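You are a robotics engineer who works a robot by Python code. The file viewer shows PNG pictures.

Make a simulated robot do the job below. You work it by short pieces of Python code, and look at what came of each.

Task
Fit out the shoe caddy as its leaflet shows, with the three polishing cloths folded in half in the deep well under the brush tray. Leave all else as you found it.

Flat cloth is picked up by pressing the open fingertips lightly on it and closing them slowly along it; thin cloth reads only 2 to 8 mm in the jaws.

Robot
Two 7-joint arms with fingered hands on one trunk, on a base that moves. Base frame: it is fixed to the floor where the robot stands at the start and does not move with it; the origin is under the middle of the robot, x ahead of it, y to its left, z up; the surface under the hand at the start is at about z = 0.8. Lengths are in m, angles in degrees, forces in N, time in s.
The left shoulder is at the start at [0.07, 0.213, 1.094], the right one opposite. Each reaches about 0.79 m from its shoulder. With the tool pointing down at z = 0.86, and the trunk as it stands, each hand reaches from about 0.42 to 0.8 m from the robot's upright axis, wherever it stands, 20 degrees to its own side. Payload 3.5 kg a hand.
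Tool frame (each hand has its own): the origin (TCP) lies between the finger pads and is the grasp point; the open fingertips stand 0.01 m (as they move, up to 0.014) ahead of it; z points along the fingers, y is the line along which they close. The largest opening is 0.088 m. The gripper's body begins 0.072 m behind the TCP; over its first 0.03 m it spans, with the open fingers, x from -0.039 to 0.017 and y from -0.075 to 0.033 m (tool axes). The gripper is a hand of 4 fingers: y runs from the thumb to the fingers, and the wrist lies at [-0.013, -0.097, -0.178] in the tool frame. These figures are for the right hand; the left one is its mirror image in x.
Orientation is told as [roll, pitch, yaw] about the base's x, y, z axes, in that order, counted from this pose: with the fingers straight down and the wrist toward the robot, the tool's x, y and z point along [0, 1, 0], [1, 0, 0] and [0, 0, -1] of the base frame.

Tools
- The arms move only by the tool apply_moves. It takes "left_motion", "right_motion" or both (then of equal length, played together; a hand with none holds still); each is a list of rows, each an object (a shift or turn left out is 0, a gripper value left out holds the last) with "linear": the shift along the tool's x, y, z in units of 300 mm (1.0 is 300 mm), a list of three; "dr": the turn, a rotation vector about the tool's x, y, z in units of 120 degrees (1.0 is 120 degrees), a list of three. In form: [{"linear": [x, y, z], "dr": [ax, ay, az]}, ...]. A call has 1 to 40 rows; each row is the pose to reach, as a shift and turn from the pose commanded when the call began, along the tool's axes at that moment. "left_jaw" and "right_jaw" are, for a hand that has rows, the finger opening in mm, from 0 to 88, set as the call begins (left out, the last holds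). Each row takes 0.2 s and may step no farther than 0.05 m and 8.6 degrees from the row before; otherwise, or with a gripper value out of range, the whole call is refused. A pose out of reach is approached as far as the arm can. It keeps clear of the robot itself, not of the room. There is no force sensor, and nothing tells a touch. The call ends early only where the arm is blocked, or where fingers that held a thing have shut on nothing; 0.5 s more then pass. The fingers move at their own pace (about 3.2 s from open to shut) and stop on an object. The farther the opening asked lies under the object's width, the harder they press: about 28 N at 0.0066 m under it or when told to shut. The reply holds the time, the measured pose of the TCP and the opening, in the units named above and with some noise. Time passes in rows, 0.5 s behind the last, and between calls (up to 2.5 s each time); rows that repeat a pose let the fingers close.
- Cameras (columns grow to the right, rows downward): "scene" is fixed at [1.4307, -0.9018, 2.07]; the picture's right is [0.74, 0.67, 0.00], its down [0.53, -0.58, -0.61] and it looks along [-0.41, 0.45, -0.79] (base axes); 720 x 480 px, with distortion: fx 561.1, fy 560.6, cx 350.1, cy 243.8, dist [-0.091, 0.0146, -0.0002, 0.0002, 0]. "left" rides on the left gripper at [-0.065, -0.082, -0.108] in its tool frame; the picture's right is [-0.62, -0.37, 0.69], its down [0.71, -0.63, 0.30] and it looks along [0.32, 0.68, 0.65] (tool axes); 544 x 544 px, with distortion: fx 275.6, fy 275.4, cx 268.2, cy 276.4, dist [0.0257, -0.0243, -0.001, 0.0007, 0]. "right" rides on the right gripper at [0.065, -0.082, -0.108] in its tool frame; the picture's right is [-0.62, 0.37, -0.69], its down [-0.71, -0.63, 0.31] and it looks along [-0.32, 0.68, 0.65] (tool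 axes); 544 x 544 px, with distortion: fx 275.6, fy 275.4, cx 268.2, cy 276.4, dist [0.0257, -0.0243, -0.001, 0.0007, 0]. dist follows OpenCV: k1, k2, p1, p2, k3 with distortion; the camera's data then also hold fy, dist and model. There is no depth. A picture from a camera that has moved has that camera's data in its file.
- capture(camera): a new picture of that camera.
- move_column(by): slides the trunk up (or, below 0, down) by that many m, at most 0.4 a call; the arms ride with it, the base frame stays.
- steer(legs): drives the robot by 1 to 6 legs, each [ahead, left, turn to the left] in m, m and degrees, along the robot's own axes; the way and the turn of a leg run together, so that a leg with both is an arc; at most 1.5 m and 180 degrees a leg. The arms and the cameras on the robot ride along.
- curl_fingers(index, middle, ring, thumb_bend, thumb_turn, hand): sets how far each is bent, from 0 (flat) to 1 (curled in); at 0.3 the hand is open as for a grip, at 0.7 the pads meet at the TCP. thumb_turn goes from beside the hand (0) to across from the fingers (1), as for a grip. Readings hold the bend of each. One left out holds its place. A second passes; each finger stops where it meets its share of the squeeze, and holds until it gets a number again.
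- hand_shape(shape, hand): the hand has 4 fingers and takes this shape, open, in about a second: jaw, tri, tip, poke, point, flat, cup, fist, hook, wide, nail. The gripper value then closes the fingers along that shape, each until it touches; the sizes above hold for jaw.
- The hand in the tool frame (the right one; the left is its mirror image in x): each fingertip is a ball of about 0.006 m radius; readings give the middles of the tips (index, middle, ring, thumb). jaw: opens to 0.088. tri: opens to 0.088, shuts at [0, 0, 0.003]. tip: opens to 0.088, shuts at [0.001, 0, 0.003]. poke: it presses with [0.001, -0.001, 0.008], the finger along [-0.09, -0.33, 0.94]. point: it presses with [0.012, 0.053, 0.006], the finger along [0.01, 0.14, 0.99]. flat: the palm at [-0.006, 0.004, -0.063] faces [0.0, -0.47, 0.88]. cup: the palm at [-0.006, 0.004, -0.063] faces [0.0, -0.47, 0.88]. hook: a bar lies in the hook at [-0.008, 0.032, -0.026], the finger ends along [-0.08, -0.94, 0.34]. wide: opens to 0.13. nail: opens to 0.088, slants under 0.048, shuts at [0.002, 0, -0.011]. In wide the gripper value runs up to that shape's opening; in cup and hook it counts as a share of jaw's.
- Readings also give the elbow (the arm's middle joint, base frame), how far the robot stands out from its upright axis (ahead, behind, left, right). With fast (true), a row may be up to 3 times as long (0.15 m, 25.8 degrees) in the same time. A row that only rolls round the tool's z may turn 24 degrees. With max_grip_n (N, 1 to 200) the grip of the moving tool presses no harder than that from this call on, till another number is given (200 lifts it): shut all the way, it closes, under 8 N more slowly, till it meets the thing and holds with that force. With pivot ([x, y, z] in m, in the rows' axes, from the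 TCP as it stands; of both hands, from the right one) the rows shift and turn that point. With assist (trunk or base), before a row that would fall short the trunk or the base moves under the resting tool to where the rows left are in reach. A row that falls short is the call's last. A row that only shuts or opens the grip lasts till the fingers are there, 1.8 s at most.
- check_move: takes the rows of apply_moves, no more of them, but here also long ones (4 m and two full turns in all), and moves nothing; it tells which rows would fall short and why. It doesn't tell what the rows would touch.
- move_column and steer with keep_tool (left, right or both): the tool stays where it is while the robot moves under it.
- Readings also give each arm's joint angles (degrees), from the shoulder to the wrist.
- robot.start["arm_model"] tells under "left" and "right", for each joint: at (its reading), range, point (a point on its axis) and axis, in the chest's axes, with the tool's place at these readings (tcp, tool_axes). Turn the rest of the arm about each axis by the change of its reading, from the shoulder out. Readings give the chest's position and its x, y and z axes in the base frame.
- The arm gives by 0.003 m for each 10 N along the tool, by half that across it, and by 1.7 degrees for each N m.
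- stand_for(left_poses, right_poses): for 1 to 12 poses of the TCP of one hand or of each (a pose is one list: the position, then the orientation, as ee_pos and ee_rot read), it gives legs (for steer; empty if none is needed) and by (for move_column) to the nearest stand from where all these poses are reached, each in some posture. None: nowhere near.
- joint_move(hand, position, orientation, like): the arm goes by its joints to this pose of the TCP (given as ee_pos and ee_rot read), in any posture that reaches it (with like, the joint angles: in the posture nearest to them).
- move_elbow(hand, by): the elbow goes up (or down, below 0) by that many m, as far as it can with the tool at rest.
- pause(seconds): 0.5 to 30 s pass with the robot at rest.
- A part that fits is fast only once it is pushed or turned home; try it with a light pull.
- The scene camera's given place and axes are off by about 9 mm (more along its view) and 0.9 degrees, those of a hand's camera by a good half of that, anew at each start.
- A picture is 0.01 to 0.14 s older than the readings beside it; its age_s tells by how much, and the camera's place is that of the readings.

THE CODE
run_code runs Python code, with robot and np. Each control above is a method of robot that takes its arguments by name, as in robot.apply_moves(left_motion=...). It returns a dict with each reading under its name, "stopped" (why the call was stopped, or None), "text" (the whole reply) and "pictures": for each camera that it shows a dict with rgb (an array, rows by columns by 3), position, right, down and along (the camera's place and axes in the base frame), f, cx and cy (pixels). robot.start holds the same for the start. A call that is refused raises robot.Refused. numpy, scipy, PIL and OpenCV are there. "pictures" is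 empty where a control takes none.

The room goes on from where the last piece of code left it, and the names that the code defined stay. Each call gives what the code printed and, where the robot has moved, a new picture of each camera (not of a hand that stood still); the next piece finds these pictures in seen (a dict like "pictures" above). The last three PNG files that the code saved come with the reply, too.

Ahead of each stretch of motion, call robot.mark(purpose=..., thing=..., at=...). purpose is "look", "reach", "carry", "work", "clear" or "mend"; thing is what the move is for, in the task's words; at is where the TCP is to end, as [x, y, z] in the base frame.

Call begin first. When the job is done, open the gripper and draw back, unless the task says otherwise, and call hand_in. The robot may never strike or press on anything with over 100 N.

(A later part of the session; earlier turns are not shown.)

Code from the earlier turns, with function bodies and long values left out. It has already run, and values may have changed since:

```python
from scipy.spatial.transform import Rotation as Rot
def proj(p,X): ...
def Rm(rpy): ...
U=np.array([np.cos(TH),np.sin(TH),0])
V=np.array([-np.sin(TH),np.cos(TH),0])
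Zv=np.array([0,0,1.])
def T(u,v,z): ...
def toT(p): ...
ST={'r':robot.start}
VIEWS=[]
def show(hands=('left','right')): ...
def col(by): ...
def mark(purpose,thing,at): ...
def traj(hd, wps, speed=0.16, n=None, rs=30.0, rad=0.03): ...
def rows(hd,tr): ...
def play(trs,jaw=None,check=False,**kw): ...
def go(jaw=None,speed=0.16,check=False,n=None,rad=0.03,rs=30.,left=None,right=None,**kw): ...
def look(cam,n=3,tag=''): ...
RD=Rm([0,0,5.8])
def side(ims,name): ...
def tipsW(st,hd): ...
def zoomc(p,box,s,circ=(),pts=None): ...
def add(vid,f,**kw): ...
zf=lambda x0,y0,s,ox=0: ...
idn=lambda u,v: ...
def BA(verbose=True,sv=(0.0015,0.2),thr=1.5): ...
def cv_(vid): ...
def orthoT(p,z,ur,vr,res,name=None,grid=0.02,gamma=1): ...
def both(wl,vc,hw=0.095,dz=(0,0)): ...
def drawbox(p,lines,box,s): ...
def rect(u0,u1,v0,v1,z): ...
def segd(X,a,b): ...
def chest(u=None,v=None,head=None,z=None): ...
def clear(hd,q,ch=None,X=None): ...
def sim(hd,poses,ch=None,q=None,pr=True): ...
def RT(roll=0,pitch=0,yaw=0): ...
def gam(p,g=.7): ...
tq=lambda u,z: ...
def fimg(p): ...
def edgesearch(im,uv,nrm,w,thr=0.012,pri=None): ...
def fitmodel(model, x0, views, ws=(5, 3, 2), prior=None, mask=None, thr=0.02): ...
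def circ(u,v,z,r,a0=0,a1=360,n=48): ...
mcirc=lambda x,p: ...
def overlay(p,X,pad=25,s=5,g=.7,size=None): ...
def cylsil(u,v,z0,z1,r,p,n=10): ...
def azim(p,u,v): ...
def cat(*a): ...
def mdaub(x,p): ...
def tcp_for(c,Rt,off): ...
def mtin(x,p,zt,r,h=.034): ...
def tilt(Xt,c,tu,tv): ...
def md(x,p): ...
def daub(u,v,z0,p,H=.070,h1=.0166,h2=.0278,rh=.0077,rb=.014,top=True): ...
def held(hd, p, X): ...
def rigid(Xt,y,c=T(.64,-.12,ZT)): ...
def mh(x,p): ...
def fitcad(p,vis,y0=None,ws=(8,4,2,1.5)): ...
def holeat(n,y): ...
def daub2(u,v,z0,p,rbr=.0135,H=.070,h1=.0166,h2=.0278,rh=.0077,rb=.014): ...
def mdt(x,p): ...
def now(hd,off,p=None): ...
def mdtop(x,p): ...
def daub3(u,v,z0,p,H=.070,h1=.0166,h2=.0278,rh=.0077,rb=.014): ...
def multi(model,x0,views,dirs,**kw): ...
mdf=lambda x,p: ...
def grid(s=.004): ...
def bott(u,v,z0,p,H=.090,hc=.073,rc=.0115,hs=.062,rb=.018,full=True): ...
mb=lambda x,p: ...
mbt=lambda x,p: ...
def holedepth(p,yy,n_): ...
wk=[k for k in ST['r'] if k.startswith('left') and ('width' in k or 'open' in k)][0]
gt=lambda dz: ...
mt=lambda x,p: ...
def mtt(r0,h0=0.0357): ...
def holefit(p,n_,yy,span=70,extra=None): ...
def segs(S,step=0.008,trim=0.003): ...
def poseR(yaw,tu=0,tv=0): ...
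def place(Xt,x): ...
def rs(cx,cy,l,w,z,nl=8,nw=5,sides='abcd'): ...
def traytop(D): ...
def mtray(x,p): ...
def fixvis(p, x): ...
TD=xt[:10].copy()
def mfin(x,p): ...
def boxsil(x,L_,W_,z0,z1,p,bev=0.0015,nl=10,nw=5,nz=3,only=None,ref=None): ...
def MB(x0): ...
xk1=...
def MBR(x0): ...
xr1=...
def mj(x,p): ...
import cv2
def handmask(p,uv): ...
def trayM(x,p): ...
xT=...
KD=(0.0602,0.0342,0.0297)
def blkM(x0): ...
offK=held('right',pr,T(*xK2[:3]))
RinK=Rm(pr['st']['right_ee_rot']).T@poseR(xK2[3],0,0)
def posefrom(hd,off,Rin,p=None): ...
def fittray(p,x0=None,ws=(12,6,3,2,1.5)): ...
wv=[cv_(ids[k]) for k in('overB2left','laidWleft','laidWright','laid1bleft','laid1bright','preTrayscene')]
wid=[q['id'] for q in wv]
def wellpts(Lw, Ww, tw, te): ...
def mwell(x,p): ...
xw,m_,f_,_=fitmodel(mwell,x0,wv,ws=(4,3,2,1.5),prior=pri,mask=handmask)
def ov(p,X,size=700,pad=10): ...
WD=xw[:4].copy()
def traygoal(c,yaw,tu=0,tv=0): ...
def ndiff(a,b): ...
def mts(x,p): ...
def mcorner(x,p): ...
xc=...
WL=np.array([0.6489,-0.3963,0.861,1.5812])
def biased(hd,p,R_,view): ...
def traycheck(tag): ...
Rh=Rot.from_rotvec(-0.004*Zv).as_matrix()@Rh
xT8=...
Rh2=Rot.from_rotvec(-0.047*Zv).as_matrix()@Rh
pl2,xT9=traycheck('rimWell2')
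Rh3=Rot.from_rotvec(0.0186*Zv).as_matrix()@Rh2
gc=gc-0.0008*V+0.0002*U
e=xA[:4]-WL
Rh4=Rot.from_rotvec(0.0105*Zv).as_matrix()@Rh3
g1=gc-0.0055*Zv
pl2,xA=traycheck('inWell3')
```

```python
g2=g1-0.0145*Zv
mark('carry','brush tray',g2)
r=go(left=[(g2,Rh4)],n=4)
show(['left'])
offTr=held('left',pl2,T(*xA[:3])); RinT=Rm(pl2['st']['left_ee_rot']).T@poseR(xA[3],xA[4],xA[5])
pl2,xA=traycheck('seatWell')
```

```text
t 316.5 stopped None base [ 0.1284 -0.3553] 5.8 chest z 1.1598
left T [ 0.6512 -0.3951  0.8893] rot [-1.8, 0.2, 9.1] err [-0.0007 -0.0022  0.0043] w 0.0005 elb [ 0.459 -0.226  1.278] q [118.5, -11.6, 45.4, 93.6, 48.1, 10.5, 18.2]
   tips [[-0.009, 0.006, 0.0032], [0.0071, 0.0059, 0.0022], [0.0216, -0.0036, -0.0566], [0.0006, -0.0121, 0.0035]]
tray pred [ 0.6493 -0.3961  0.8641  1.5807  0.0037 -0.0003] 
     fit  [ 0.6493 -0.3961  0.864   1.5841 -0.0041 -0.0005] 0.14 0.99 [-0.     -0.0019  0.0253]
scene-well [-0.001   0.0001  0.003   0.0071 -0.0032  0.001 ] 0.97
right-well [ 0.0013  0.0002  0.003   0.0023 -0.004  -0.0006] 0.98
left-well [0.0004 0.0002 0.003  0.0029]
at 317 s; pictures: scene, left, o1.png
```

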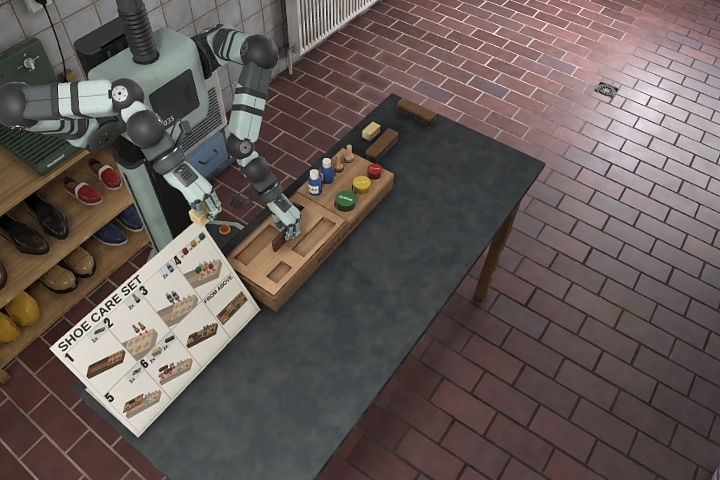

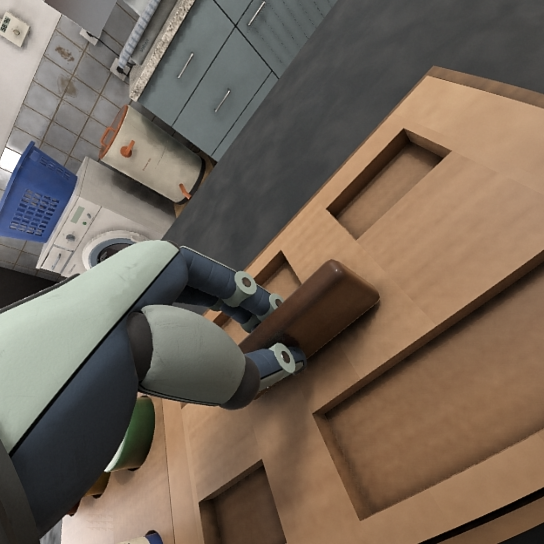

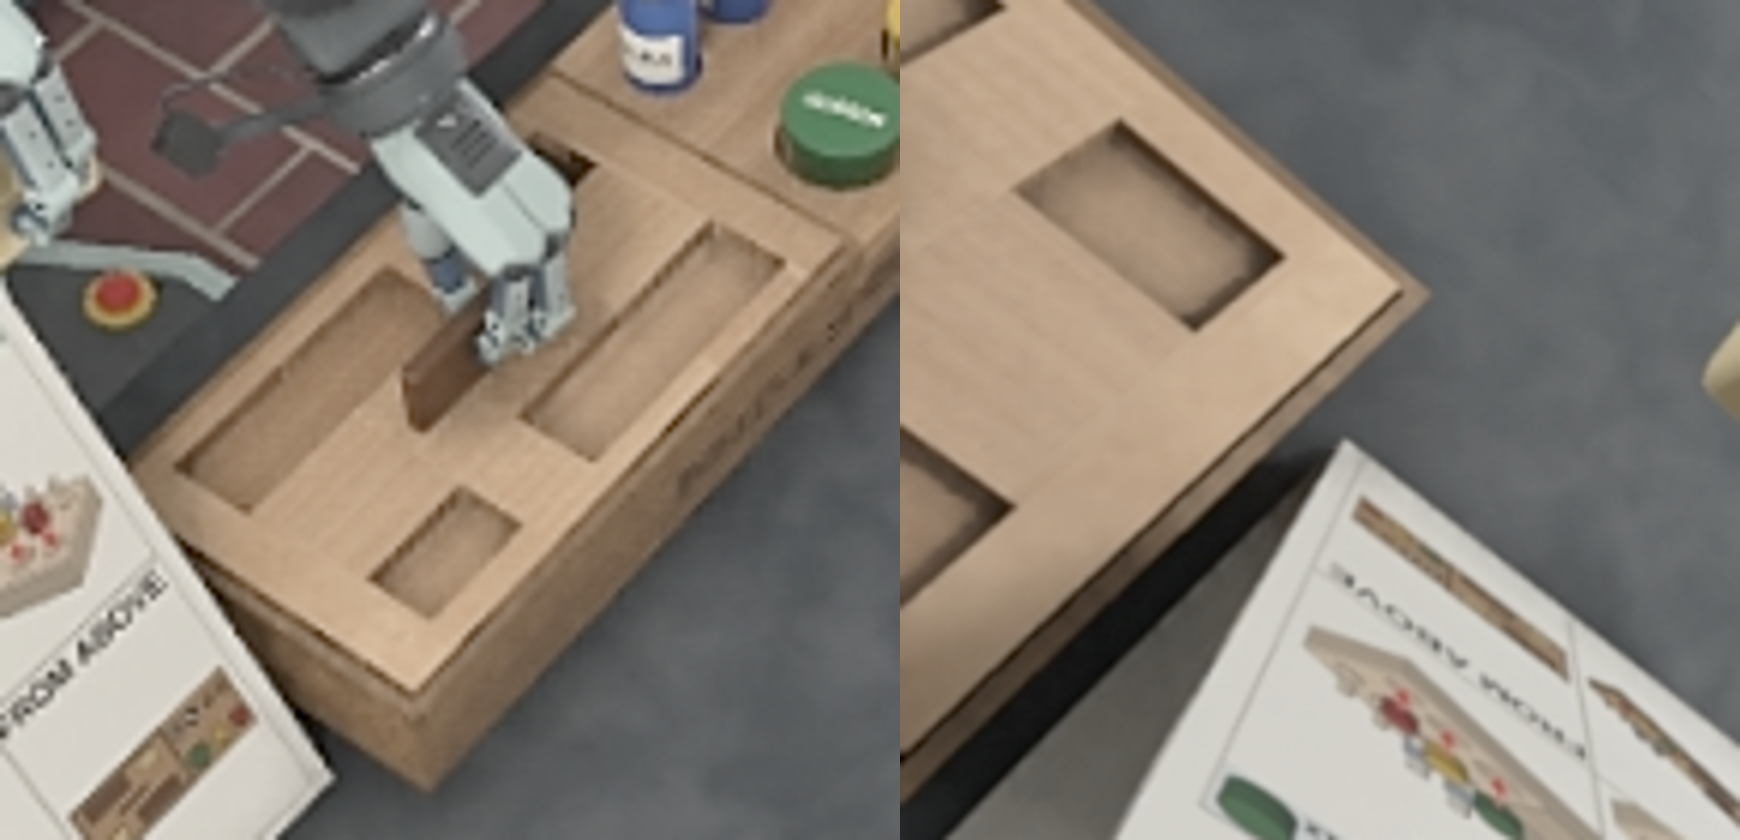

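```python
def mledge(x,p):
    i=wid.index(p['id']); P_=xw[4+6*i:10+6*i]; Lw,Ww=WD[:2]
    S=[((-Lw/2+.02,-Ww/2,-x[0]),(Lw/2-.02,-Ww/2,-x[0]),40),((-Lw/2+.02,-Ww/2+x[1],-x[0]),(Lw/2-.02,-Ww/2+x[1],-x[0]),40)]
    return place(segs(S),P_)
xl,m_,f_=multi(mledge,[.015,.005],wv[:5],[np.array([a_,0]) for a_ in(-.002,-.001,0,.001,.002)],ws=(2,1.5),prior=[.005,.003],mask=handmask); print('ledge',xl,m_,f_)
TL=xA.copy(); TL[4:]=0
def pocket(nm,x):
    loc={'brFL':(TD[2],TD[3]),'brNR':(-TD[2],-TD[3]),'blFR':(TD[6],TD[7]),'blNL':(-TD[6],-TD[7])}[nm]
    return toT(T(*x[:3])+poseR(x[3])@np.array([*loc,0]))
for nm in('brFL','brNR','blFR','blNL'): print(nm,pocket(nm,TL).round(4))
up=T(.651,-.395,.98)
print(go(left=[(up,RD),(T(.597,-.47,.93),RD),(T(.597,-.47,.885),RD)],check=True)[:330])
print(go(left=[(up,RD),(T(.61,.1,.98),RD),(T(.6146,.1,.83),RD),(T(.543,.15,.82),RD)],check=True)[:330])
print(go(left=[(up,RD),(T(.61,.0,.98),RT(0,0,30)),(T(.59,.319,.9),RT(0,0,89.5)),(T(.59,.319,.83),RT(0,0,89.5))],check=True)[:630])
print(go(right=[(T(.70,-.5,1.1),RD),(T(.702,-.49,.875),RD)],check=True)[:330])
```

```text
ledge [0.0141 0.0061] 0.12886357936892195 0.928374655647383
brFL [ 0.701  -0.3401  0.864 ]
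brNR [ 0.5976 -0.4521  0.864 ]
blFR [ 0.703  -0.4865  0.864 ]
blNL [ 0.5956 -0.3057  0.864 ]
every row is in reach
left fingertips at the last pose, as now bent (base frame): [[0.647, -0.418, 0.881], [0.646, -0.402, 0.882], [0.635, -0.389, 0.941], [0.629, -0.411, 0.882]]
every row is in reach
left fingertips at the last pose, as now bent (base frame): [[0.53, 0.193, 0.817], [0.53, 0.21, 0.818], [0.518, 0.222, 0.877], [0.513, 0.201, 0.818]]
every row is in reach
left fingertips at the last pose, as now bent (base frame): [[0.563, 0.381, 0.828], [0.547, 0.38, 0.829], [0.533, 0.369, 0.888], [0.555, 0.363, 0.829]]
every row is in reach
right fingertips at the last pose, as now bent (base frame): [[0.765, -0.409, 0.872], [0.766, -0.424, 0.872], [0.746, -0.44, 0.93], [0.725, -0.421, 0.872]]
at 317 s; pictures: scene
```

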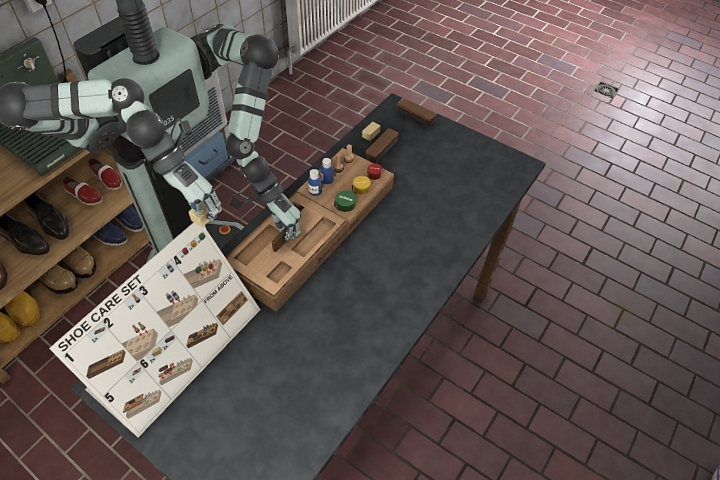

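```python
g3=g2+0.0035*Zv
mark('clear','brush tray',g3+0.09*Zv)
r=go(left=[(g3,Rh4)],n=1,jaw=40)
r=go(left=[(g3,Rh4)],n=1,jaw=40)
show(['left'])
if ST['r'][wk]>0.03:
    TR=np.array([xc[0]+0.0005,xc[1],0.8618,1.583,0,0])
    pk=pocket('blFR',TR); RKp=poseR(TR[3]-np.pi)@RinK.T
    if (RKp@np.array([0,1,0]))@U<0: RKp=poseR(TR[3])@RinK.T
    gR=tcp_for(T(pk[0],pk[1],pk[2]+0.012),RKp,offK); tR=toT(gR); print(tR,Rot.from_matrix(RKp@RD.T).as_rotvec(degrees=True))
    RA=RT(0,0,np.degrees(xr1[2])-90); t3=toT(g3)
    mark('carry','block',gR-0.022*Zv)
    r=go(left=[(T(t3[0],t3[1],0.985),Rh4),(T(xr1[0],xr1[1]-0.018,0.975),RA),(T(xr1[0],xr1[1]-0.018,0.875),RA)],right=[(T(tR[0],tR[1]-0.005,1.11),RKp),(gR,RKp)],speed=0.17,rad=0.04,jaw={'left':60})
    show()
    pl=look('left',3,'hoverA'); pr=look('right',3,'overK2'); s3=look('scene',4,'overK2')
```

```text
t 317.9 stopped None base [ 0.1284 -0.3553] 5.8 chest z 1.1596
left T [ 0.6511 -0.3946  0.8894] rot [-1.8, 0.4, 9.0] err [-0.0008 -0.0017  0.0009] w 0.0357 elb [ 0.46  -0.225  1.279] q [118.6, -11.4, 45.5, 93.7, 48.0, 10.4, 18.2]
   tips [[-0.0079, 0.0249, 0.0037], [0.0074, 0.0242, 0.0027], [0.0208, -0.006, -0.0482], [0.0004, -0.027, 0.0023]]
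[ 0.7028 -0.4903  0.8975] [0.187  0.1226 1.7464]
t 324.1 stopped None base [ 0.1284 -0.3553] 5.8 chest z 1.1601
left T [0.6139 0.0908 0.8768] rot [-0.2, -0.2, 7.7] err [-0.0007 -0.0026  0.0018] w 0.0597 elb [0.279 0.133 1.224] q [145.6, 71.4, 6.9, 102.2, 24.7, 6.4, -65.6]
   tips [[-0.0076, 0.0356, 0.0029], [0.0075, 0.0363, 0.0025], [0.0218, -0.0061, -0.0471], [0.0, -0.0376, 0.0015]]
right T [ 0.7027 -0.4923  0.8983] rot [0.1, 0.1, 7.7] err [-0.     -0.002   0.0008] w 0.0279 elb [ 0.459 -0.657  1.274] q [118.0, 20.1, 40.8, 99.6, 37.6, 15.7, -16.2]
   tips [[0.0069, 0.0184, 0.0041], [-0.0062, 0.0182, 0.0032], [-0.0211, -0.0044, -0.0547], [0.0004, -0.0224, 0.0018]]
at 324 s; pictures: scene, right, left
```

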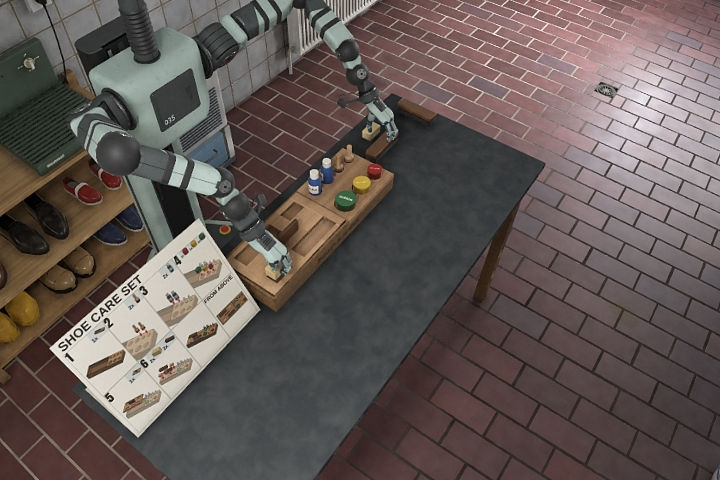

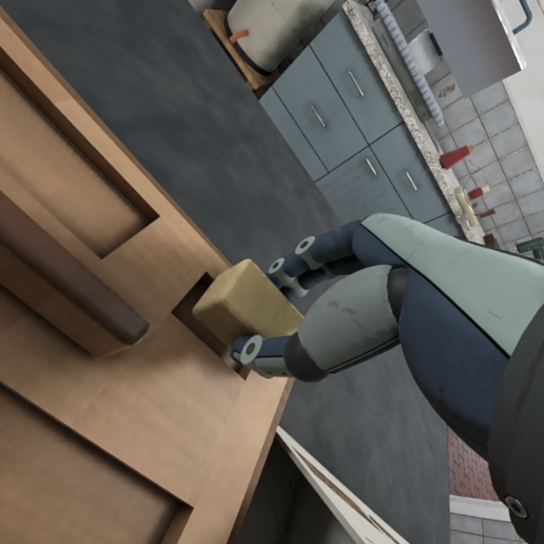

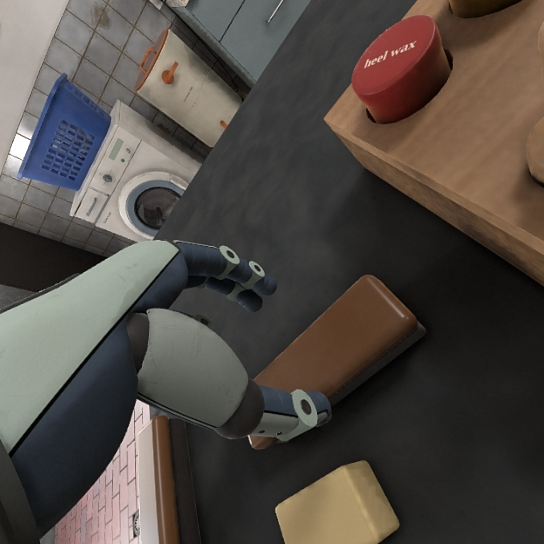

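```python
def thumbmask(p,uv):
    if p['cam']=='scene': return np.ones(len(uv),bool)
    hd=p['cam']; st=p['st']; Rh_=Rm(st[hd+'_ee_rot']); c=np.array(st[hd+'_ee_pos'])
    key=[k for k in st if k.startswith(hd) and 'tip' in k][0]
    tp=np.array(st[key]).reshape(-1,3); tu=proj(p,c+tp@Rh_.T).reshape(-1,2)
    M=np.zeros((544,544),np.uint8)
    if hd=='left': poly=np.array([(0,305),(125,240),(180,234),(185,305),(222,325),(250,370),(266,388),(262,425),(232,440),(140,405),(125,440),(40,544),(0,544)]); kn=(250,400)
    else: poly=np.array([(544,258),(420,212),(362,208),(358,262),(318,290),(296,330),(280,345),(284,368),(300,385),(325,385),(402,355),(420,400),(490,470),(500,544),(544,544)]); kn=(295,357)
    cv2.fillPoly(M,[poly.astype(np.int32)],1); cv2.line(M,kn,tuple(int(a) for a in tu[3]),1,44)
    q=np.round(uv).astype(int); ok=(q[:,0]>2)&(q[:,0]<541)&(q[:,1]>2)&(q[:,1]<541)
    out=np.zeros(len(uv),bool); out[ok]=M[q[ok,1],q[ok,0]]==0; return out
def boxmask(x,L_,W_,H_,base=handmask,fin=None):
    def m(p,uv):
        ok=base(p,uv); bs=[(x,L_,W_,0,H_)]+([(fin,.1,.012,0,.0425)] if fin is not None else [])
        for xx,l,w,z0,z1 in bs:
            C=np.array([(a*l/2,b*w/2,z) for a in(-1,0,1) for b in(-1,1) for z in(z0,z1)]); P_=place((C,C),xx)[0]
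            q=proj(p,P_).reshape(-1,2); q=q[q[:,0]>-500]
            hull=cv2.convexHull(q.astype(np.float32))
            ok&=np.array([cv2.pointPolygonTest(hull,(float(a),float(b)),True)<-3 for a,b in uv])
        return ok
    return m
def blockcheck(hd,p,off,Rin,Tx,nm,name='o1.png'):
    x0=posefrom(hd,off,Rin,p); mk=blkM(x0)
    xb,m_,f_=multi(mk,x0,[p],[np.array([a_,b_,0,0,0,0]) for a_ in(-.0015,0,.0015) for b_ in(-.0015,0,.0015)],ws=(4,3,2,1.5),prior=[.005,.005,.0007,.1,.03,.03],mask=thumbmask)
    msk=boxmask(xb,*KD,fin=Tx)
    xt_,m2,f2=multi(trayM,Tx,[p],[np.array([a_,b_,0,0,0,0]) for a_ in(-.002,0,.002) for b_ in(-.002,0,.002)],ws=(5,3,2,1.5),prior=[.005,.005,.003,.01,.005,.005],mask=msk)
    pk=pocket(nm,xt_); dy=(xb[3]-xt_[3]+np.pi/2)%np.pi-np.pi/2
    print('pred',x0.round(4),'\nblock',xb.round(4),round(f_,2),'\ntray',xt_.round(4),round(f2,2),'\nblock-pocket',(xb[:3]-pk).round(4),'yaw',round(dy,4))
    A_=mk(xb,p)[0]; B_=trayM(xt_,p)[0]; A_=A_[thumbmask(p,proj(p,A_))]; B_=B_[msk(p,proj(p,B_))]; B_=B_[np.linalg.norm(B_-T(*pk),axis=1)<0.09]
    overlay(p,np.r_[A_,B_],size=900,pad=10).save(name); return xb,xt_,pk,dy
xb,TR,pk,dy=blockcheck('right',pr,offK,RinK,TR,'blFR')
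BRD=np.array([.141,.042,.0378,.0195,.135,.036])
def brM(x0,D=None):
    def m(x,p):
        d=BRD if len(x)<=6 else x[6:]; ref=(x0,BRD[0],BRD[1])
        S=boxsil(x,d[0],d[1],d[3],d[2],p,bev=.004,nl=20,nw=7,ref=ref)
        if p['cam']!='scene': S+=boxsil(x,d[4],d[5],0,d[3],p,bev=.001,nl=20,nw=7,ref=ref,only='bot')
        return place(segs(S,trim=.006),x[:6])
    return m
x0=np.array([xr1[0],xr1[1],.7975,xr1[2],0,0]); mbr=brM(x0)
xa,m_,f_=multi(mbr,x0,[pl],[np.array([a_,b_,0,0,0,0]) for a_ in(-.003,0,.003) for b_ in(-.003,0,.003)],ws=(6,3,2,1.5),prior=[.01,.01,.002,.1,.003,.003],mask=thumbmask); print('brush',xa.round(4),m_,f_)
X=mbr(xa,pl)[0]; overlay(pl,X[thumbmask(pl,proj(pl,X))],size=900,pad=20).save('o2.png')
```

```text
pred [ 0.7029 -0.4921  0.8746 -1.5559 -0.0001  0.0017] 
block [ 0.7021 -0.4928  0.8747 -1.535  -0.0013  0.0099] 0.97 
tray [ 0.6479 -0.3997  0.8633  1.591   0.0004  0.0014] 0.98 
block-pocket [-0.0001 -0.003   0.0113] yaw 0.0156
brush [ 0.6193  0.1093  0.7888  1.5978 -0.0001  0.0002] 0.12439032063002448 0.9423076923076923
at 324 s; pictures: o1.png, o2.png
```

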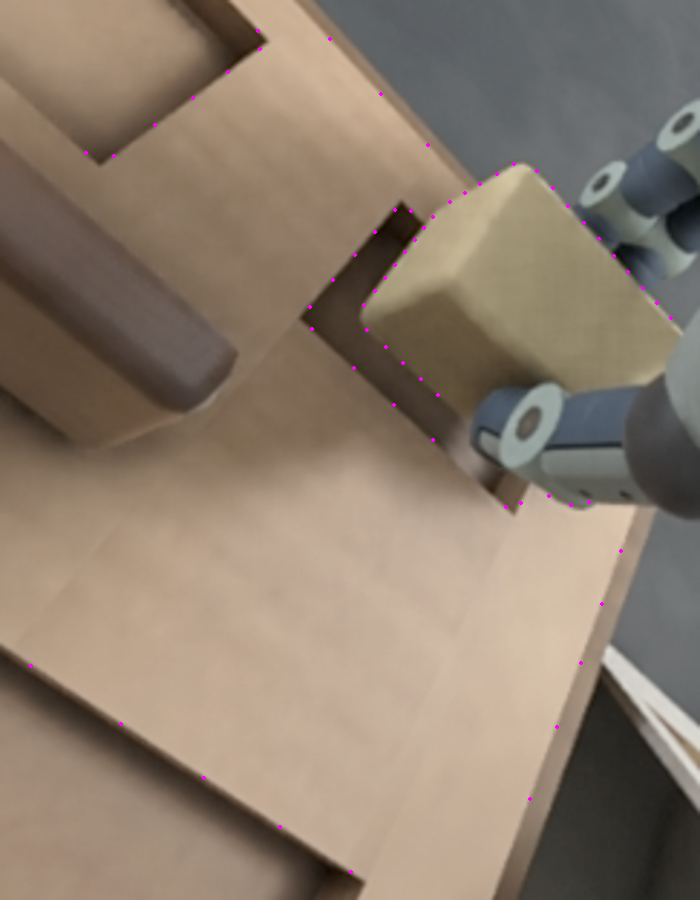

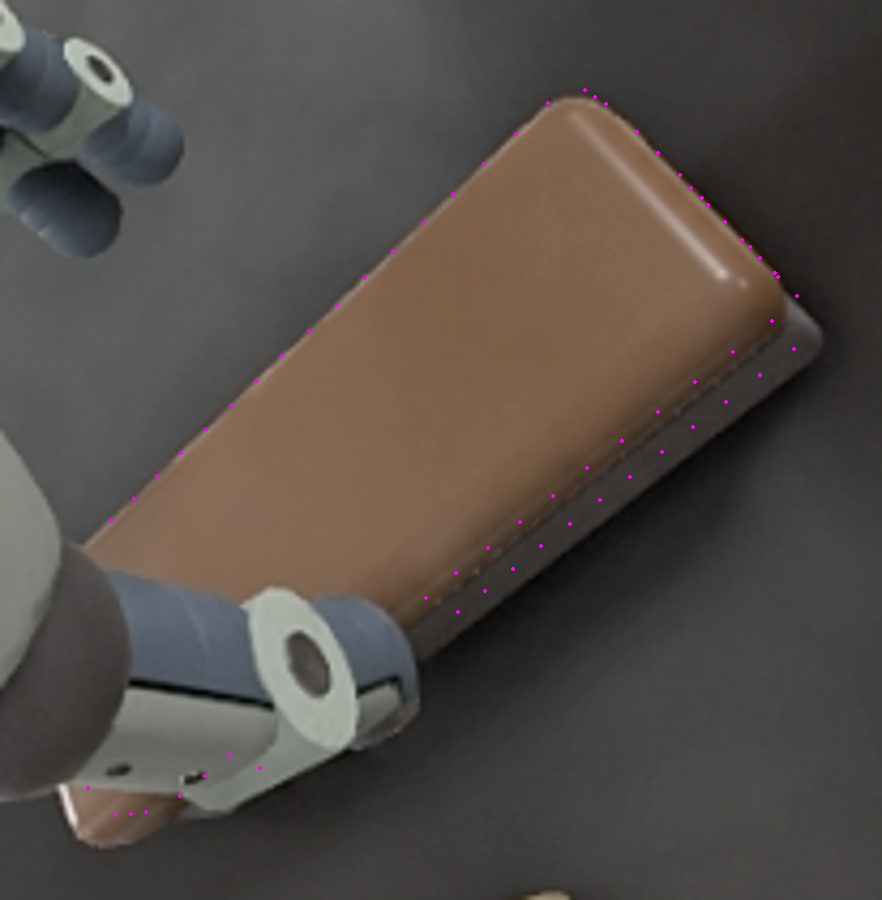

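```python
ids={v['tag']+v['cam']:v['id'] for v in VIEWS}
x0=np.array([xk1[0],xk1[1],.7975,xk1[2],0,0]); mk=blkM(x0)
xn,m_,f_=multi(mk,x0,[pl],[np.array([a_,b_,0,0,0,0]) for a_ in(-.003,0,.003) for b_ in(-.003,0,.003)],ws=(6,3,2,1.5),prior=[.01,.01,.003,.1,.003,.003],mask=thumbmask); print('near block',xn.round(4),m_,f_)
bv=[pl,cv_(ids['preB2left']),cv_(ids['hoverD1left']),cv_(ids['preBleft'])]; bid=[q['id'] for q in bv]
ref0=np.array([xr1[0],xr1[1],.7975,xr1[2],0,0]); mb_=brM(ref0)
def mball(x,p):
    i=bid.index(p['id']); o=x[9+3*i:12+3*i]
    return mb_(np.r_[x[0]+o[0],x[1]+o[1],.7975+o[2],x[2],0,0,x[3:9]],p)
best=None
for H_ in(.036,.039,.042):
  for hw in(.017,.021,.025):
    x0=np.r_[.6135,.1105,1.598,.141,.042,H_,hw,.139,.040, xn[0]-xk1[0],xn[1]-xk1[1],xn[2]-.7975,0,0,0,0,0,0,0,0,.001]
    x,m_,f_,_=fitmodel(mball,x0,bv,ws=(5,3,2,1.5),prior=[.01,.01,.05,.002,.002,.004,.004,.003,.003]+[.0015,.0015,.0007]*4,mask=thumbmask,thr=0.01)
    print(H_,hw,x[:9].round(4),round(m_,2),round(f_,2))
    if best is None or f_-m_*.5>best[2]-best[1]*.5: best=(x,m_,f_)
x=best[0]; print(x[9:].round(4))
def ov2(p,X,size=700,pad=10):
    k=thumbmask(p,proj(p,X).reshape(-1,2)); return overlay(p,X[k],size=size,pad=pad,g=.55)
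side([ov2(p,mball(x,p)[0],800) for p in bv[:2]],'o1.png'); side([ov2(p,mball(x,p)[0],700) for p in bv[2:]],'o2.png')
```

```text
near block [0.5435 0.1498 0.7965 1.569  0.0003 0.0001] 0.10994400801202699 1.0
0.036 0.017 [0.6146 0.1104 1.5982 0.1408 0.0423 0.0361 0.0198 0.1353 0.0379] 0.15 0.94
0.036 0.021 [0.6146 0.1104 1.5981 0.1408 0.0423 0.0361 0.02   0.1353 0.0378] 0.15 0.94
0.036 0.025 [0.6146 0.1104 1.5981 0.1407 0.0423 0.0362 0.0199 0.1352 0.0378] 0.14 0.94
0.039 0.017 [0.6146 0.1104 1.5982 0.1407 0.0423 0.0362 0.0199 0.1352 0.0378] 0.14 0.94
0.039 0.021 [0.6145 0.1104 1.5981 0.1407 0.0423 0.0362 0.02   0.1351 0.0377] 0.14 0.94
0.039 0.025 [0.6145 0.1104 1.5981 0.1406 0.0422 0.0362 0.02   0.1351 0.0377] 0.14 0.94
0.042 0.017 [0.6145 0.1104 1.5982 0.1407 0.0423 0.0361 0.02   0.1352 0.0378] 0.14 0.93
0.042 0.021 [0.6145 0.1104 1.5981 0.1406 0.0423 0.0362 0.0201 0.1351 0.0377] 0.15 0.94
0.042 0.025 [0.6146 0.1103 1.5981 0.1408 0.0423 0.0361 0.02   0.1353 0.0378] 0.15 0.93
[-0.0001 -0.0022  0.0003  0.0002  0.0001 -0.     -0.0001 -0.0002 -0.      0.001   0.0004  0.001 ]
at 324 s; pictures: o1.png, o2.png
```

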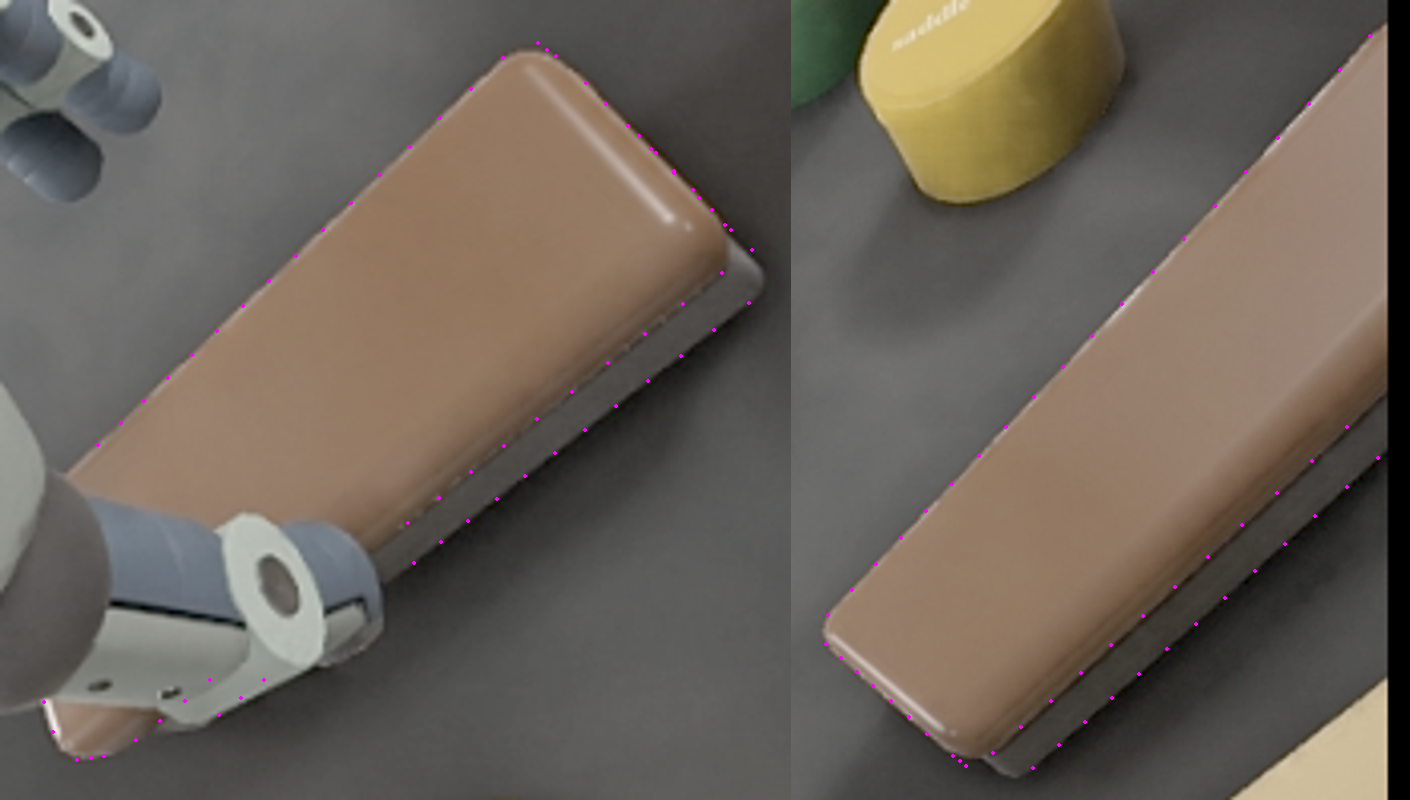

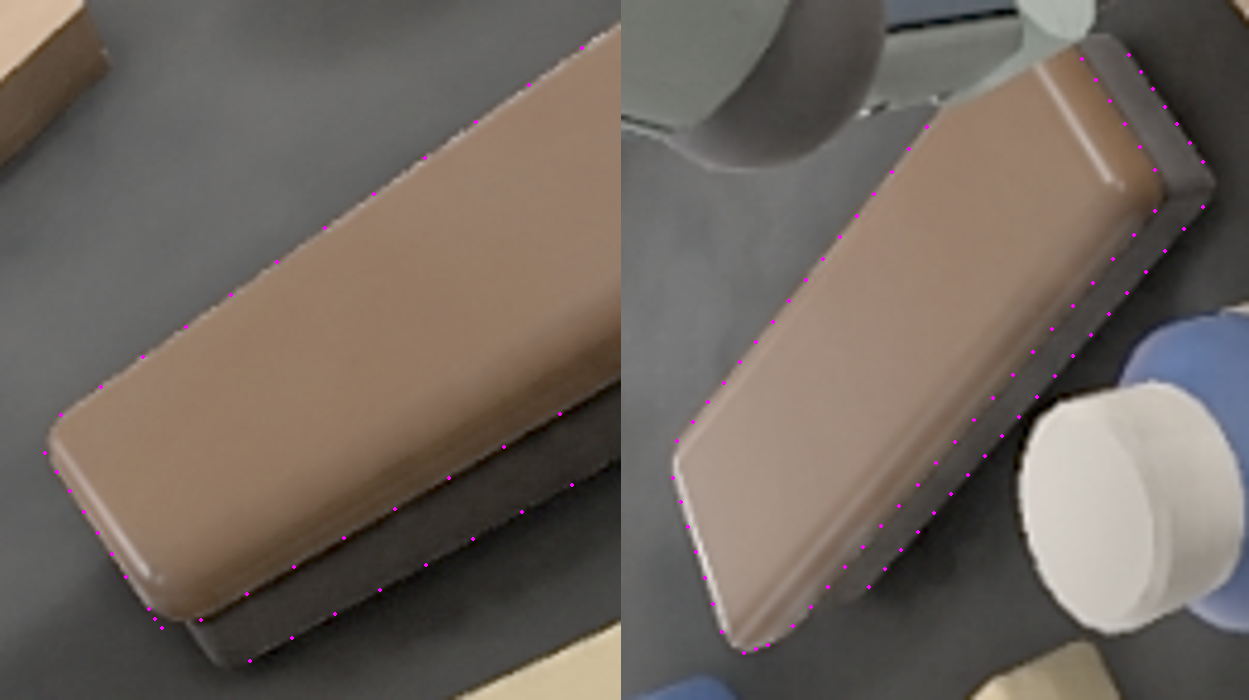

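```python
BRD=x[3:9].copy(); xa=np.array([x[0]+x[9],x[1]+x[10],.7972,x[2],0,0])
# pocket depth from the hover picture of the tray
ph=cv_(ids['hoverTleft'])
def mdep(x,p):
    S=[]
    for cx,cy,l,w in((-TD[2],-TD[3],TD[4],TD[5]),(-TD[6],-TD[7],TD[8],TD[9])): S.append(((cx+l/2,cy-w/2+.004,-x[0]),(cx+l/2,cy+w/2-.004,-x[0]),14))
    return place(segs(S),xT)
for d0 in(.007,.009,.011,.013): print(d0,fitmodel(mdep,[d0],[ph],ws=(1.5,1.5),prior=[.01])[:3])
offK=held('right',pr,T(*xb[:3])); RinK=Rm(pr['st']['right_ee_rot']).T@poseR(*xb[3:])
def goal(hd,off,Rin,c,yaw,view):
    Rh_=poseR(yaw)@Rin.T; return biased(hd,tcp_for(T(*c),Rh_,off),Rh_,view)
gR1,RKp=goal('right',offK,RinK,pk+[0,0,0.004],xb[3]-dy,pr); gR2=gR1-0.0115*Zv
RA=RT(0,0,np.degrees(xa[3])-90)
gL,RAc=biased('left',T(*xa[:3])+poseR(xa[3])@np.array([-0.018,0,0.0313]),RA,pl); print(toT(gL),toT(gR2))
mark('carry','block',gR2)
r=go(right=[(gR1,RKp),(gR2,RKp)],left=[(gL+0.025*Zv,RAc),(gL,RAc)],n=5,rad=0.002)
show()
pr=look('right',3,'inK2'); pl=look('left',3,'preA')
xb,TR,pk,dy=blockcheck('right',pr,offK,RinK,TR,'blFR')
```

```text
0.007 (array([0.0074]), 0.2588634745607436, 0.85)
0.009 (array([0.0087]), 0.05009108315066252, 0.8947368421052632)
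0.011 (array([0.0116]), 0.2725149015006437, 1.0)
0.013 (array([0.0117]), 0.25653848695440806, 0.85)
[0.6156 0.0928 0.8267] [ 0.7029 -0.4876  0.8786]
t 325.6 stopped None base [ 0.1284 -0.3553] 5.8 chest z 1.16
left T [0.6147 0.0908 0.8283] rot [0.2, 0.2, 7.3] err [-0.0009 -0.002   0.0016] w 0.0597 elb [0.303 0.127 1.21 ] q [129.9, 69.1, 11.7, 98.4, 15.0, 8.1, -65.8]
   tips [[-0.0076, 0.0356, 0.0029], [0.0075, 0.0363, 0.0025], [0.0218, -0.0061, -0.0471], [0.0, -0.0376, 0.0015]]
right T [ 0.702  -0.4896  0.8792] rot [0.7, 0.1, 6.8] err [-0.0009 -0.0021  0.0006] w 0.0279 elb [ 0.465 -0.652  1.262] q [115.3, 19.3, 40.3, 98.6, 36.4, 17.7, -15.0]
   tips [[0.0069, 0.0184, 0.0041], [-0.0062, 0.0182, 0.0032], [-0.0211, -0.0044, -0.0547], [0.0004, -0.0224, 0.0018]]
pred [ 0.7013 -0.4898  0.8556 -1.5507 -0.001  -0.0006] 
block [ 0.7015 -0.4904  0.8554 -1.5485 -0.0036 -0.0008] 0.97 
tray [ 0.6477 -0.3998  0.8632  1.5912  0.0002  0.002 ] 1.0 
block-pocket [-0.0005 -0.0005 -0.0077] yaw 0.0019
at 326 s; pictures: scene, right, left, o1.png
```

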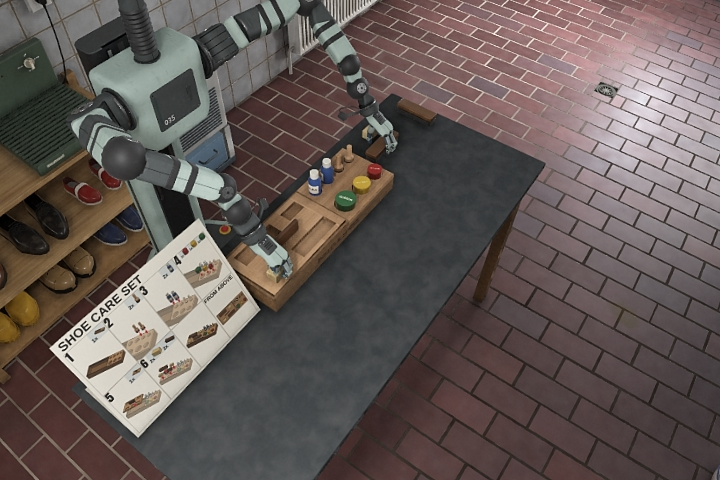

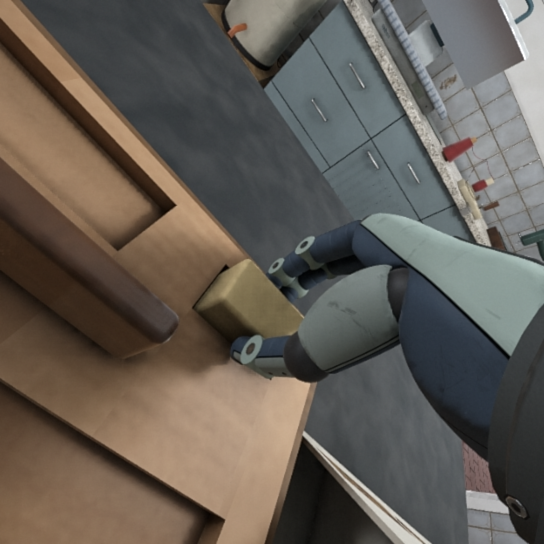

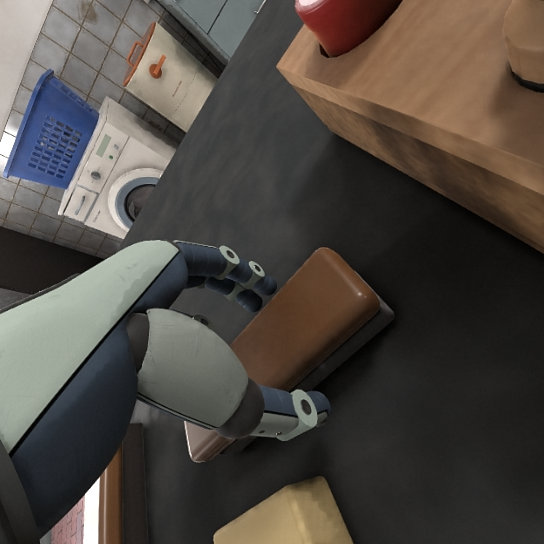

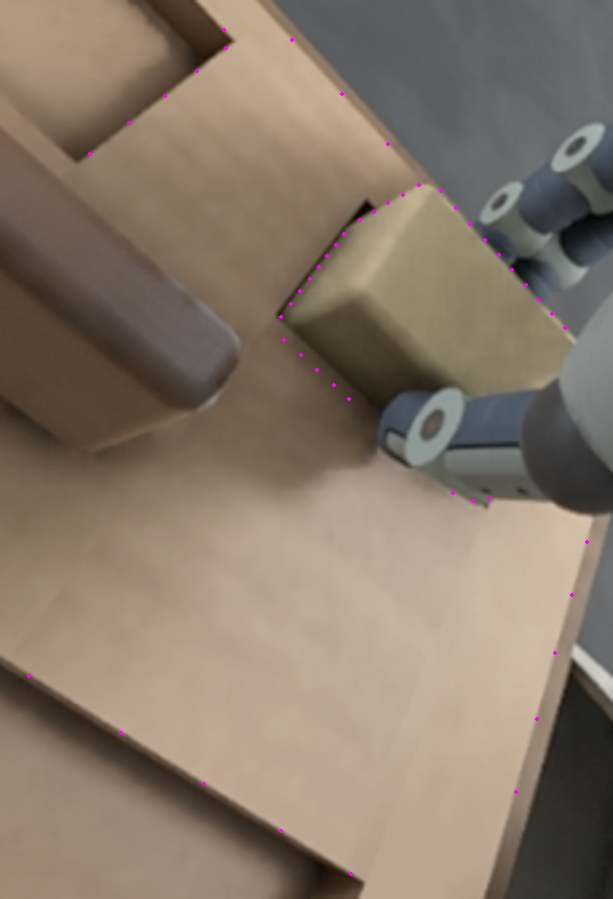

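```python
gR3=gR2-0.003*Zv
r=go(right=[(gR3,RKp)],n=1)
mark('reach','brush',gL)
r=go(right=[(gR3,RKp)],left=[(gL,RAc)],n=2,jaw={'left':0,'right':50},max_grip_n=20)
show()
pl=look('left',3,'gripA')
mbr=brM(xa)
xa2,m_,f_=multi(mbr,xa,[pl],[np.array([a_,b_,0,0,0,0]) for a_ in(-.002,0,.002) for b_ in(-.002,0,.002)],ws=(4,3,2,1.5),prior=[.01,.01,.0005,.1,.01,.01],mask=thumbmask,thr=.01); print('brush',xa2.round(4),m_,f_)
offA=held('left',pl,T(*xa2[:3])); RinA=Rm(pl['st']['left_ee_rot']).T@poseR(*xa2[3:]); print(offA)
ov2(pl,mbr(xa2,pl)[0],900,20).save('o2.png')
```

```text
t 328.2 stopped None base [ 0.1284 -0.3553] 5.8 chest z 1.16
left T [0.6146 0.091  0.8283] rot [0.2, 0.2, 7.3] err [-0.0009 -0.0019  0.0016] w 0.0337 elb [0.304 0.127 1.21 ] q [129.9, 69.1, 11.8, 98.4, 15.0, 8.1, -65.8]
   tips [[-0.0065, 0.0236, 0.003], [0.0082, 0.0232, 0.0026], [0.022, -0.0061, -0.0522], [0.0006, -0.0257, 0.0019]]
right T [ 0.7019 -0.4891  0.8764] rot [0.7, 0.1, 6.7] err [-0.001  -0.0016  0.0008] w 0.0502 elb [ 0.467 -0.651  1.26 ] q [114.9, 19.1, 40.2, 98.4, 36.2, 17.9, -15.1]
   tips [[0.0079, 0.0309, 0.0042], [-0.0075, 0.0305, 0.0032], [-0.0214, -0.0062, -0.0472], [-0.0003, -0.0318, 0.0024]]
brush [ 0.6139  0.1095  0.7978  1.6175 -0.0075 -0.0145] 0.13551927245950662 0.9272727272727272
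[ 0.0185 -0.0002  0.0305]
at 328 s; pictures: scene, right, left, o2.png
```

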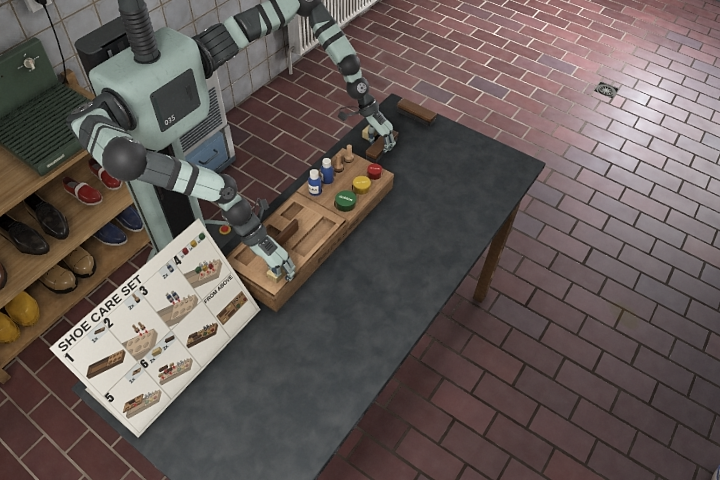

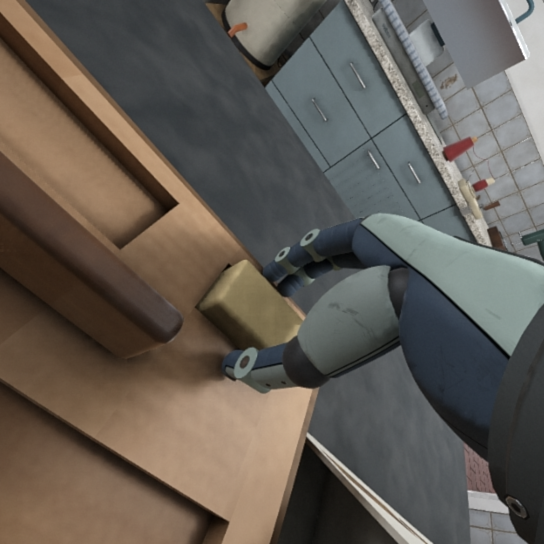

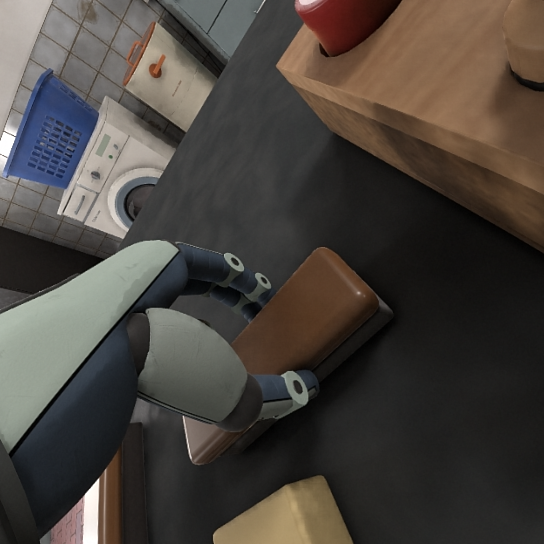

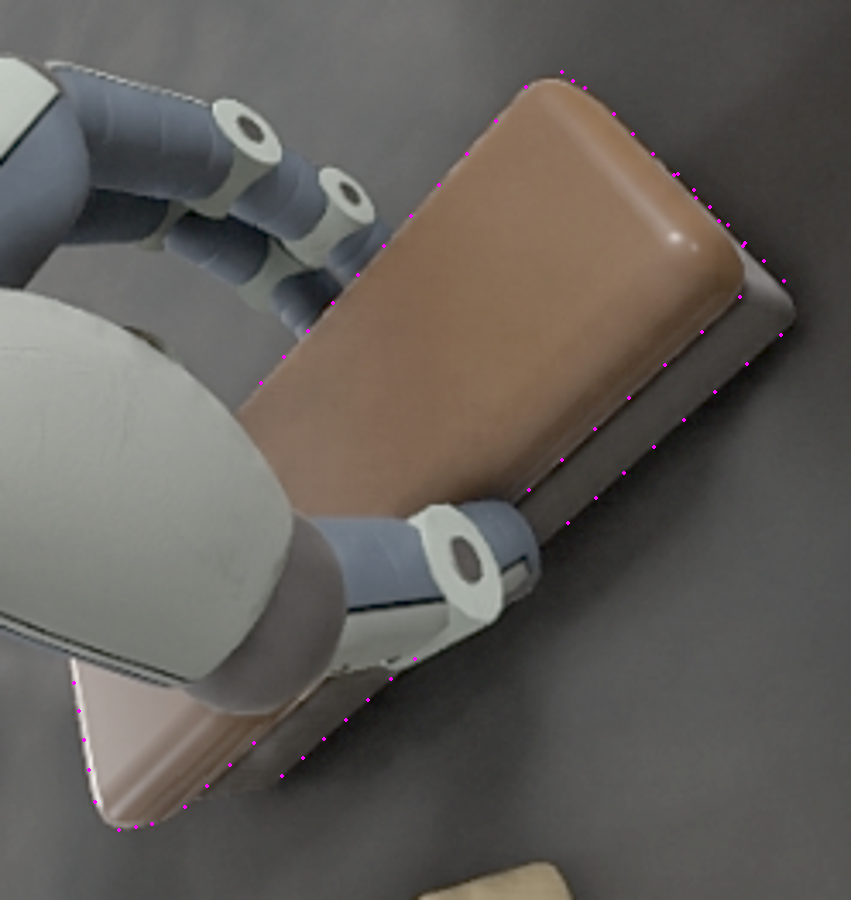

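```python
def brushfit(p,off,Rin,zp=.002):
    x0=posefrom('left',off,Rin,p); mbr=brM(x0); ax=np.array([np.cos(x0[3]),np.sin(x0[3])])
    ds=[np.r_[0,0,-abs(b_)*0.018,a_,b_*ax] for a_ in(-.03,0,.03) for b_ in(-.06,-.03,0,.03,.06)]
    xb,m_,f_=multi(mbr,x0,[p],ds,ws=(6,3,2,1.5),prior=[.004,.004,zp,.1,.06,.06],mask=thumbmask,thr=.01)
    print('pred',x0.round(4),'\nbrush',xb.round(4),round(m_,2),round(f_,2)); return xb,f_,mbr
def brushcheck(p,off,Rin,Tx,nm,name='o1.png'):
    xb,f_,mbr=brushfit(p,off,Rin)
    msk=boxmask(xb,BRD[0],BRD[1],BRD[2],fin=Tx)
    xt_,m2,f2=multi(trayM,Tx,[p],[np.array([a_,b_,0,0,0,0]) for a_ in(-.002,0,.002) for b_ in(-.002,0,.002)],ws=(5,3,2,1.5),prior=[.005,.005,.003,.01,.005,.005],mask=msk)
    pk=pocket(nm,xt_); dy=(xb[3]-xt_[3]+np.pi/2)%np.pi-np.pi/2
    print('tray',xt_.round(4),round(f2,2),'\nbrush-pocket',(xb[:3]-pk).round(4),'yaw',round(dy,4))
    A_=mbr(xb,p)[0]; B_=trayM(xt_,p)[0]; A_=A_[thumbmask(p,proj(p,A_))]; B_=B_[msk(p,proj(p,B_))]
    overlay(p,np.r_[A_,B_],size=900,pad=10).save(name); return xb,xt_,pk,dy
tR=toT(gR3); tL=toT(gL)
pk=pocket('brNR',TL); gA,RAp=goal('left',offA,RinA,pk+[0,0,0.016],TL[3]+0.004,pl); tA=toT(gA); print(tA)
mark('carry','brush',gA-0.027*Zv)
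r=go(right=[(T(tR[0],tR[1],1.10),RKp),(T(0.645,-0.63,1.18),RD)],left=[(T(tL[0],tL[1],0.96),RAc),(T(0.615,0.06,1.0),RAc)],speed=0.17,rad=0.04)
show()
pl=look('left',3,'upA'); xb,f_,mbr=brushfit(pl,offA,RinA)
if f_>0.7 and np.hypot(*xb[4:])<0.15:
    offA=held('left',pl,T(*xb[:3])); RinA=Rm(pl['st']['left_ee_rot']).T@poseR(*xb[3:])
    gA,RAp=goal('left',offA,RinA,pk+[0,0,0.016],TL[3]+0.004,pl); tA=toT(gA); print(tA)
    r=go(left=[(T(0.605,-0.35,1.005),RAp),(T(tA[0],tA[1],0.97),RAp),(gA,RAp)],speed=0.17,rad=0.04)
    show(['left'])
    pl=look('left',3,'overA'); s3=look('scene',4,'overA')
    xb,TL2,pk,dy=brushcheck(pl,offA,RinA,TL,'brNR')
else: ov2(pl,mbr(xb,pl)[0],900,20).save('o2.png')
```

```text
[ 0.599  -0.4683  0.9091]
t 331.8 stopped None base [ 0.1284 -0.3553] 5.8 chest z 1.1595
left T [0.614  0.0576 1.0021] rot [0.1, 0.2, 7.1] err [-0.001  -0.0024  0.0021] w 0.0318 elb [0.257 0.119 1.279] q [166.7, 64.8, 8.4, 109.0, 43.8, -1.4, -55.7]
   tips [[-0.0077, 0.023, 0.0048], [0.0067, 0.0232, 0.0033], [0.0216, -0.0029, -0.0556], [0.0003, -0.0254, 0.0022]]
right T [ 0.6443 -0.6331  1.1802] rot [0.4, -0.1, 6.1] err [-0.0007 -0.0031  0.0002] w 0.0502 elb [ 0.298 -0.751  1.375] q [160.6, 40.7, 40.6, 100.1, 59.7, -20.3, -36.2]
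   tips [[0.0079, 0.0309, 0.0042], [-0.0075, 0.0305, 0.0032], [-0.0214, -0.0062, -0.0472], [-0.0003, -0.0318, 0.0024]]
pred [ 0.6133  0.0762  0.9716  1.614  -0.0076 -0.0127] 
brush [ 0.6135  0.0764  0.9705  1.5838 -0.0037  0.0201] 0.18 0.85
[ 0.5993 -0.4691  0.9091]
t 338.2 stopped None base [ 0.1284 -0.3553] 5.8 chest z 1.1601
left T [ 0.599  -0.4716  0.91  ] rot [1.3, 0.2, 7.3] err [-0.0003 -0.0025  0.0009] w 0.0318 elb [ 0.449 -0.274  1.258] q [114.3, -20.3, 62.2, 86.4, 67.9, 9.8, 18.3]
   tips [[-0.0077, 0.023, 0.0048], [0.0067, 0.0232, 0.0033], [0.0216, -0.0029, -0.0556], [0.0003, -0.0254, 0.0022]]
pred [ 0.5985 -0.4522  0.8788  1.5871 -0.0032 -0.0009] 
brush [ 0.5985 -0.4519  0.8783  1.5901 -0.0017 -0.0065] 0.18 0.9
tray [ 0.6495 -0.3945  0.8645  1.5919 -0.0054 -0.0039] 0.9 
brush-pocket [ 0.0002 -0.001   0.0138] yaw -0.0018
at 338 s; pictures: scene, right, left, o1.png
```

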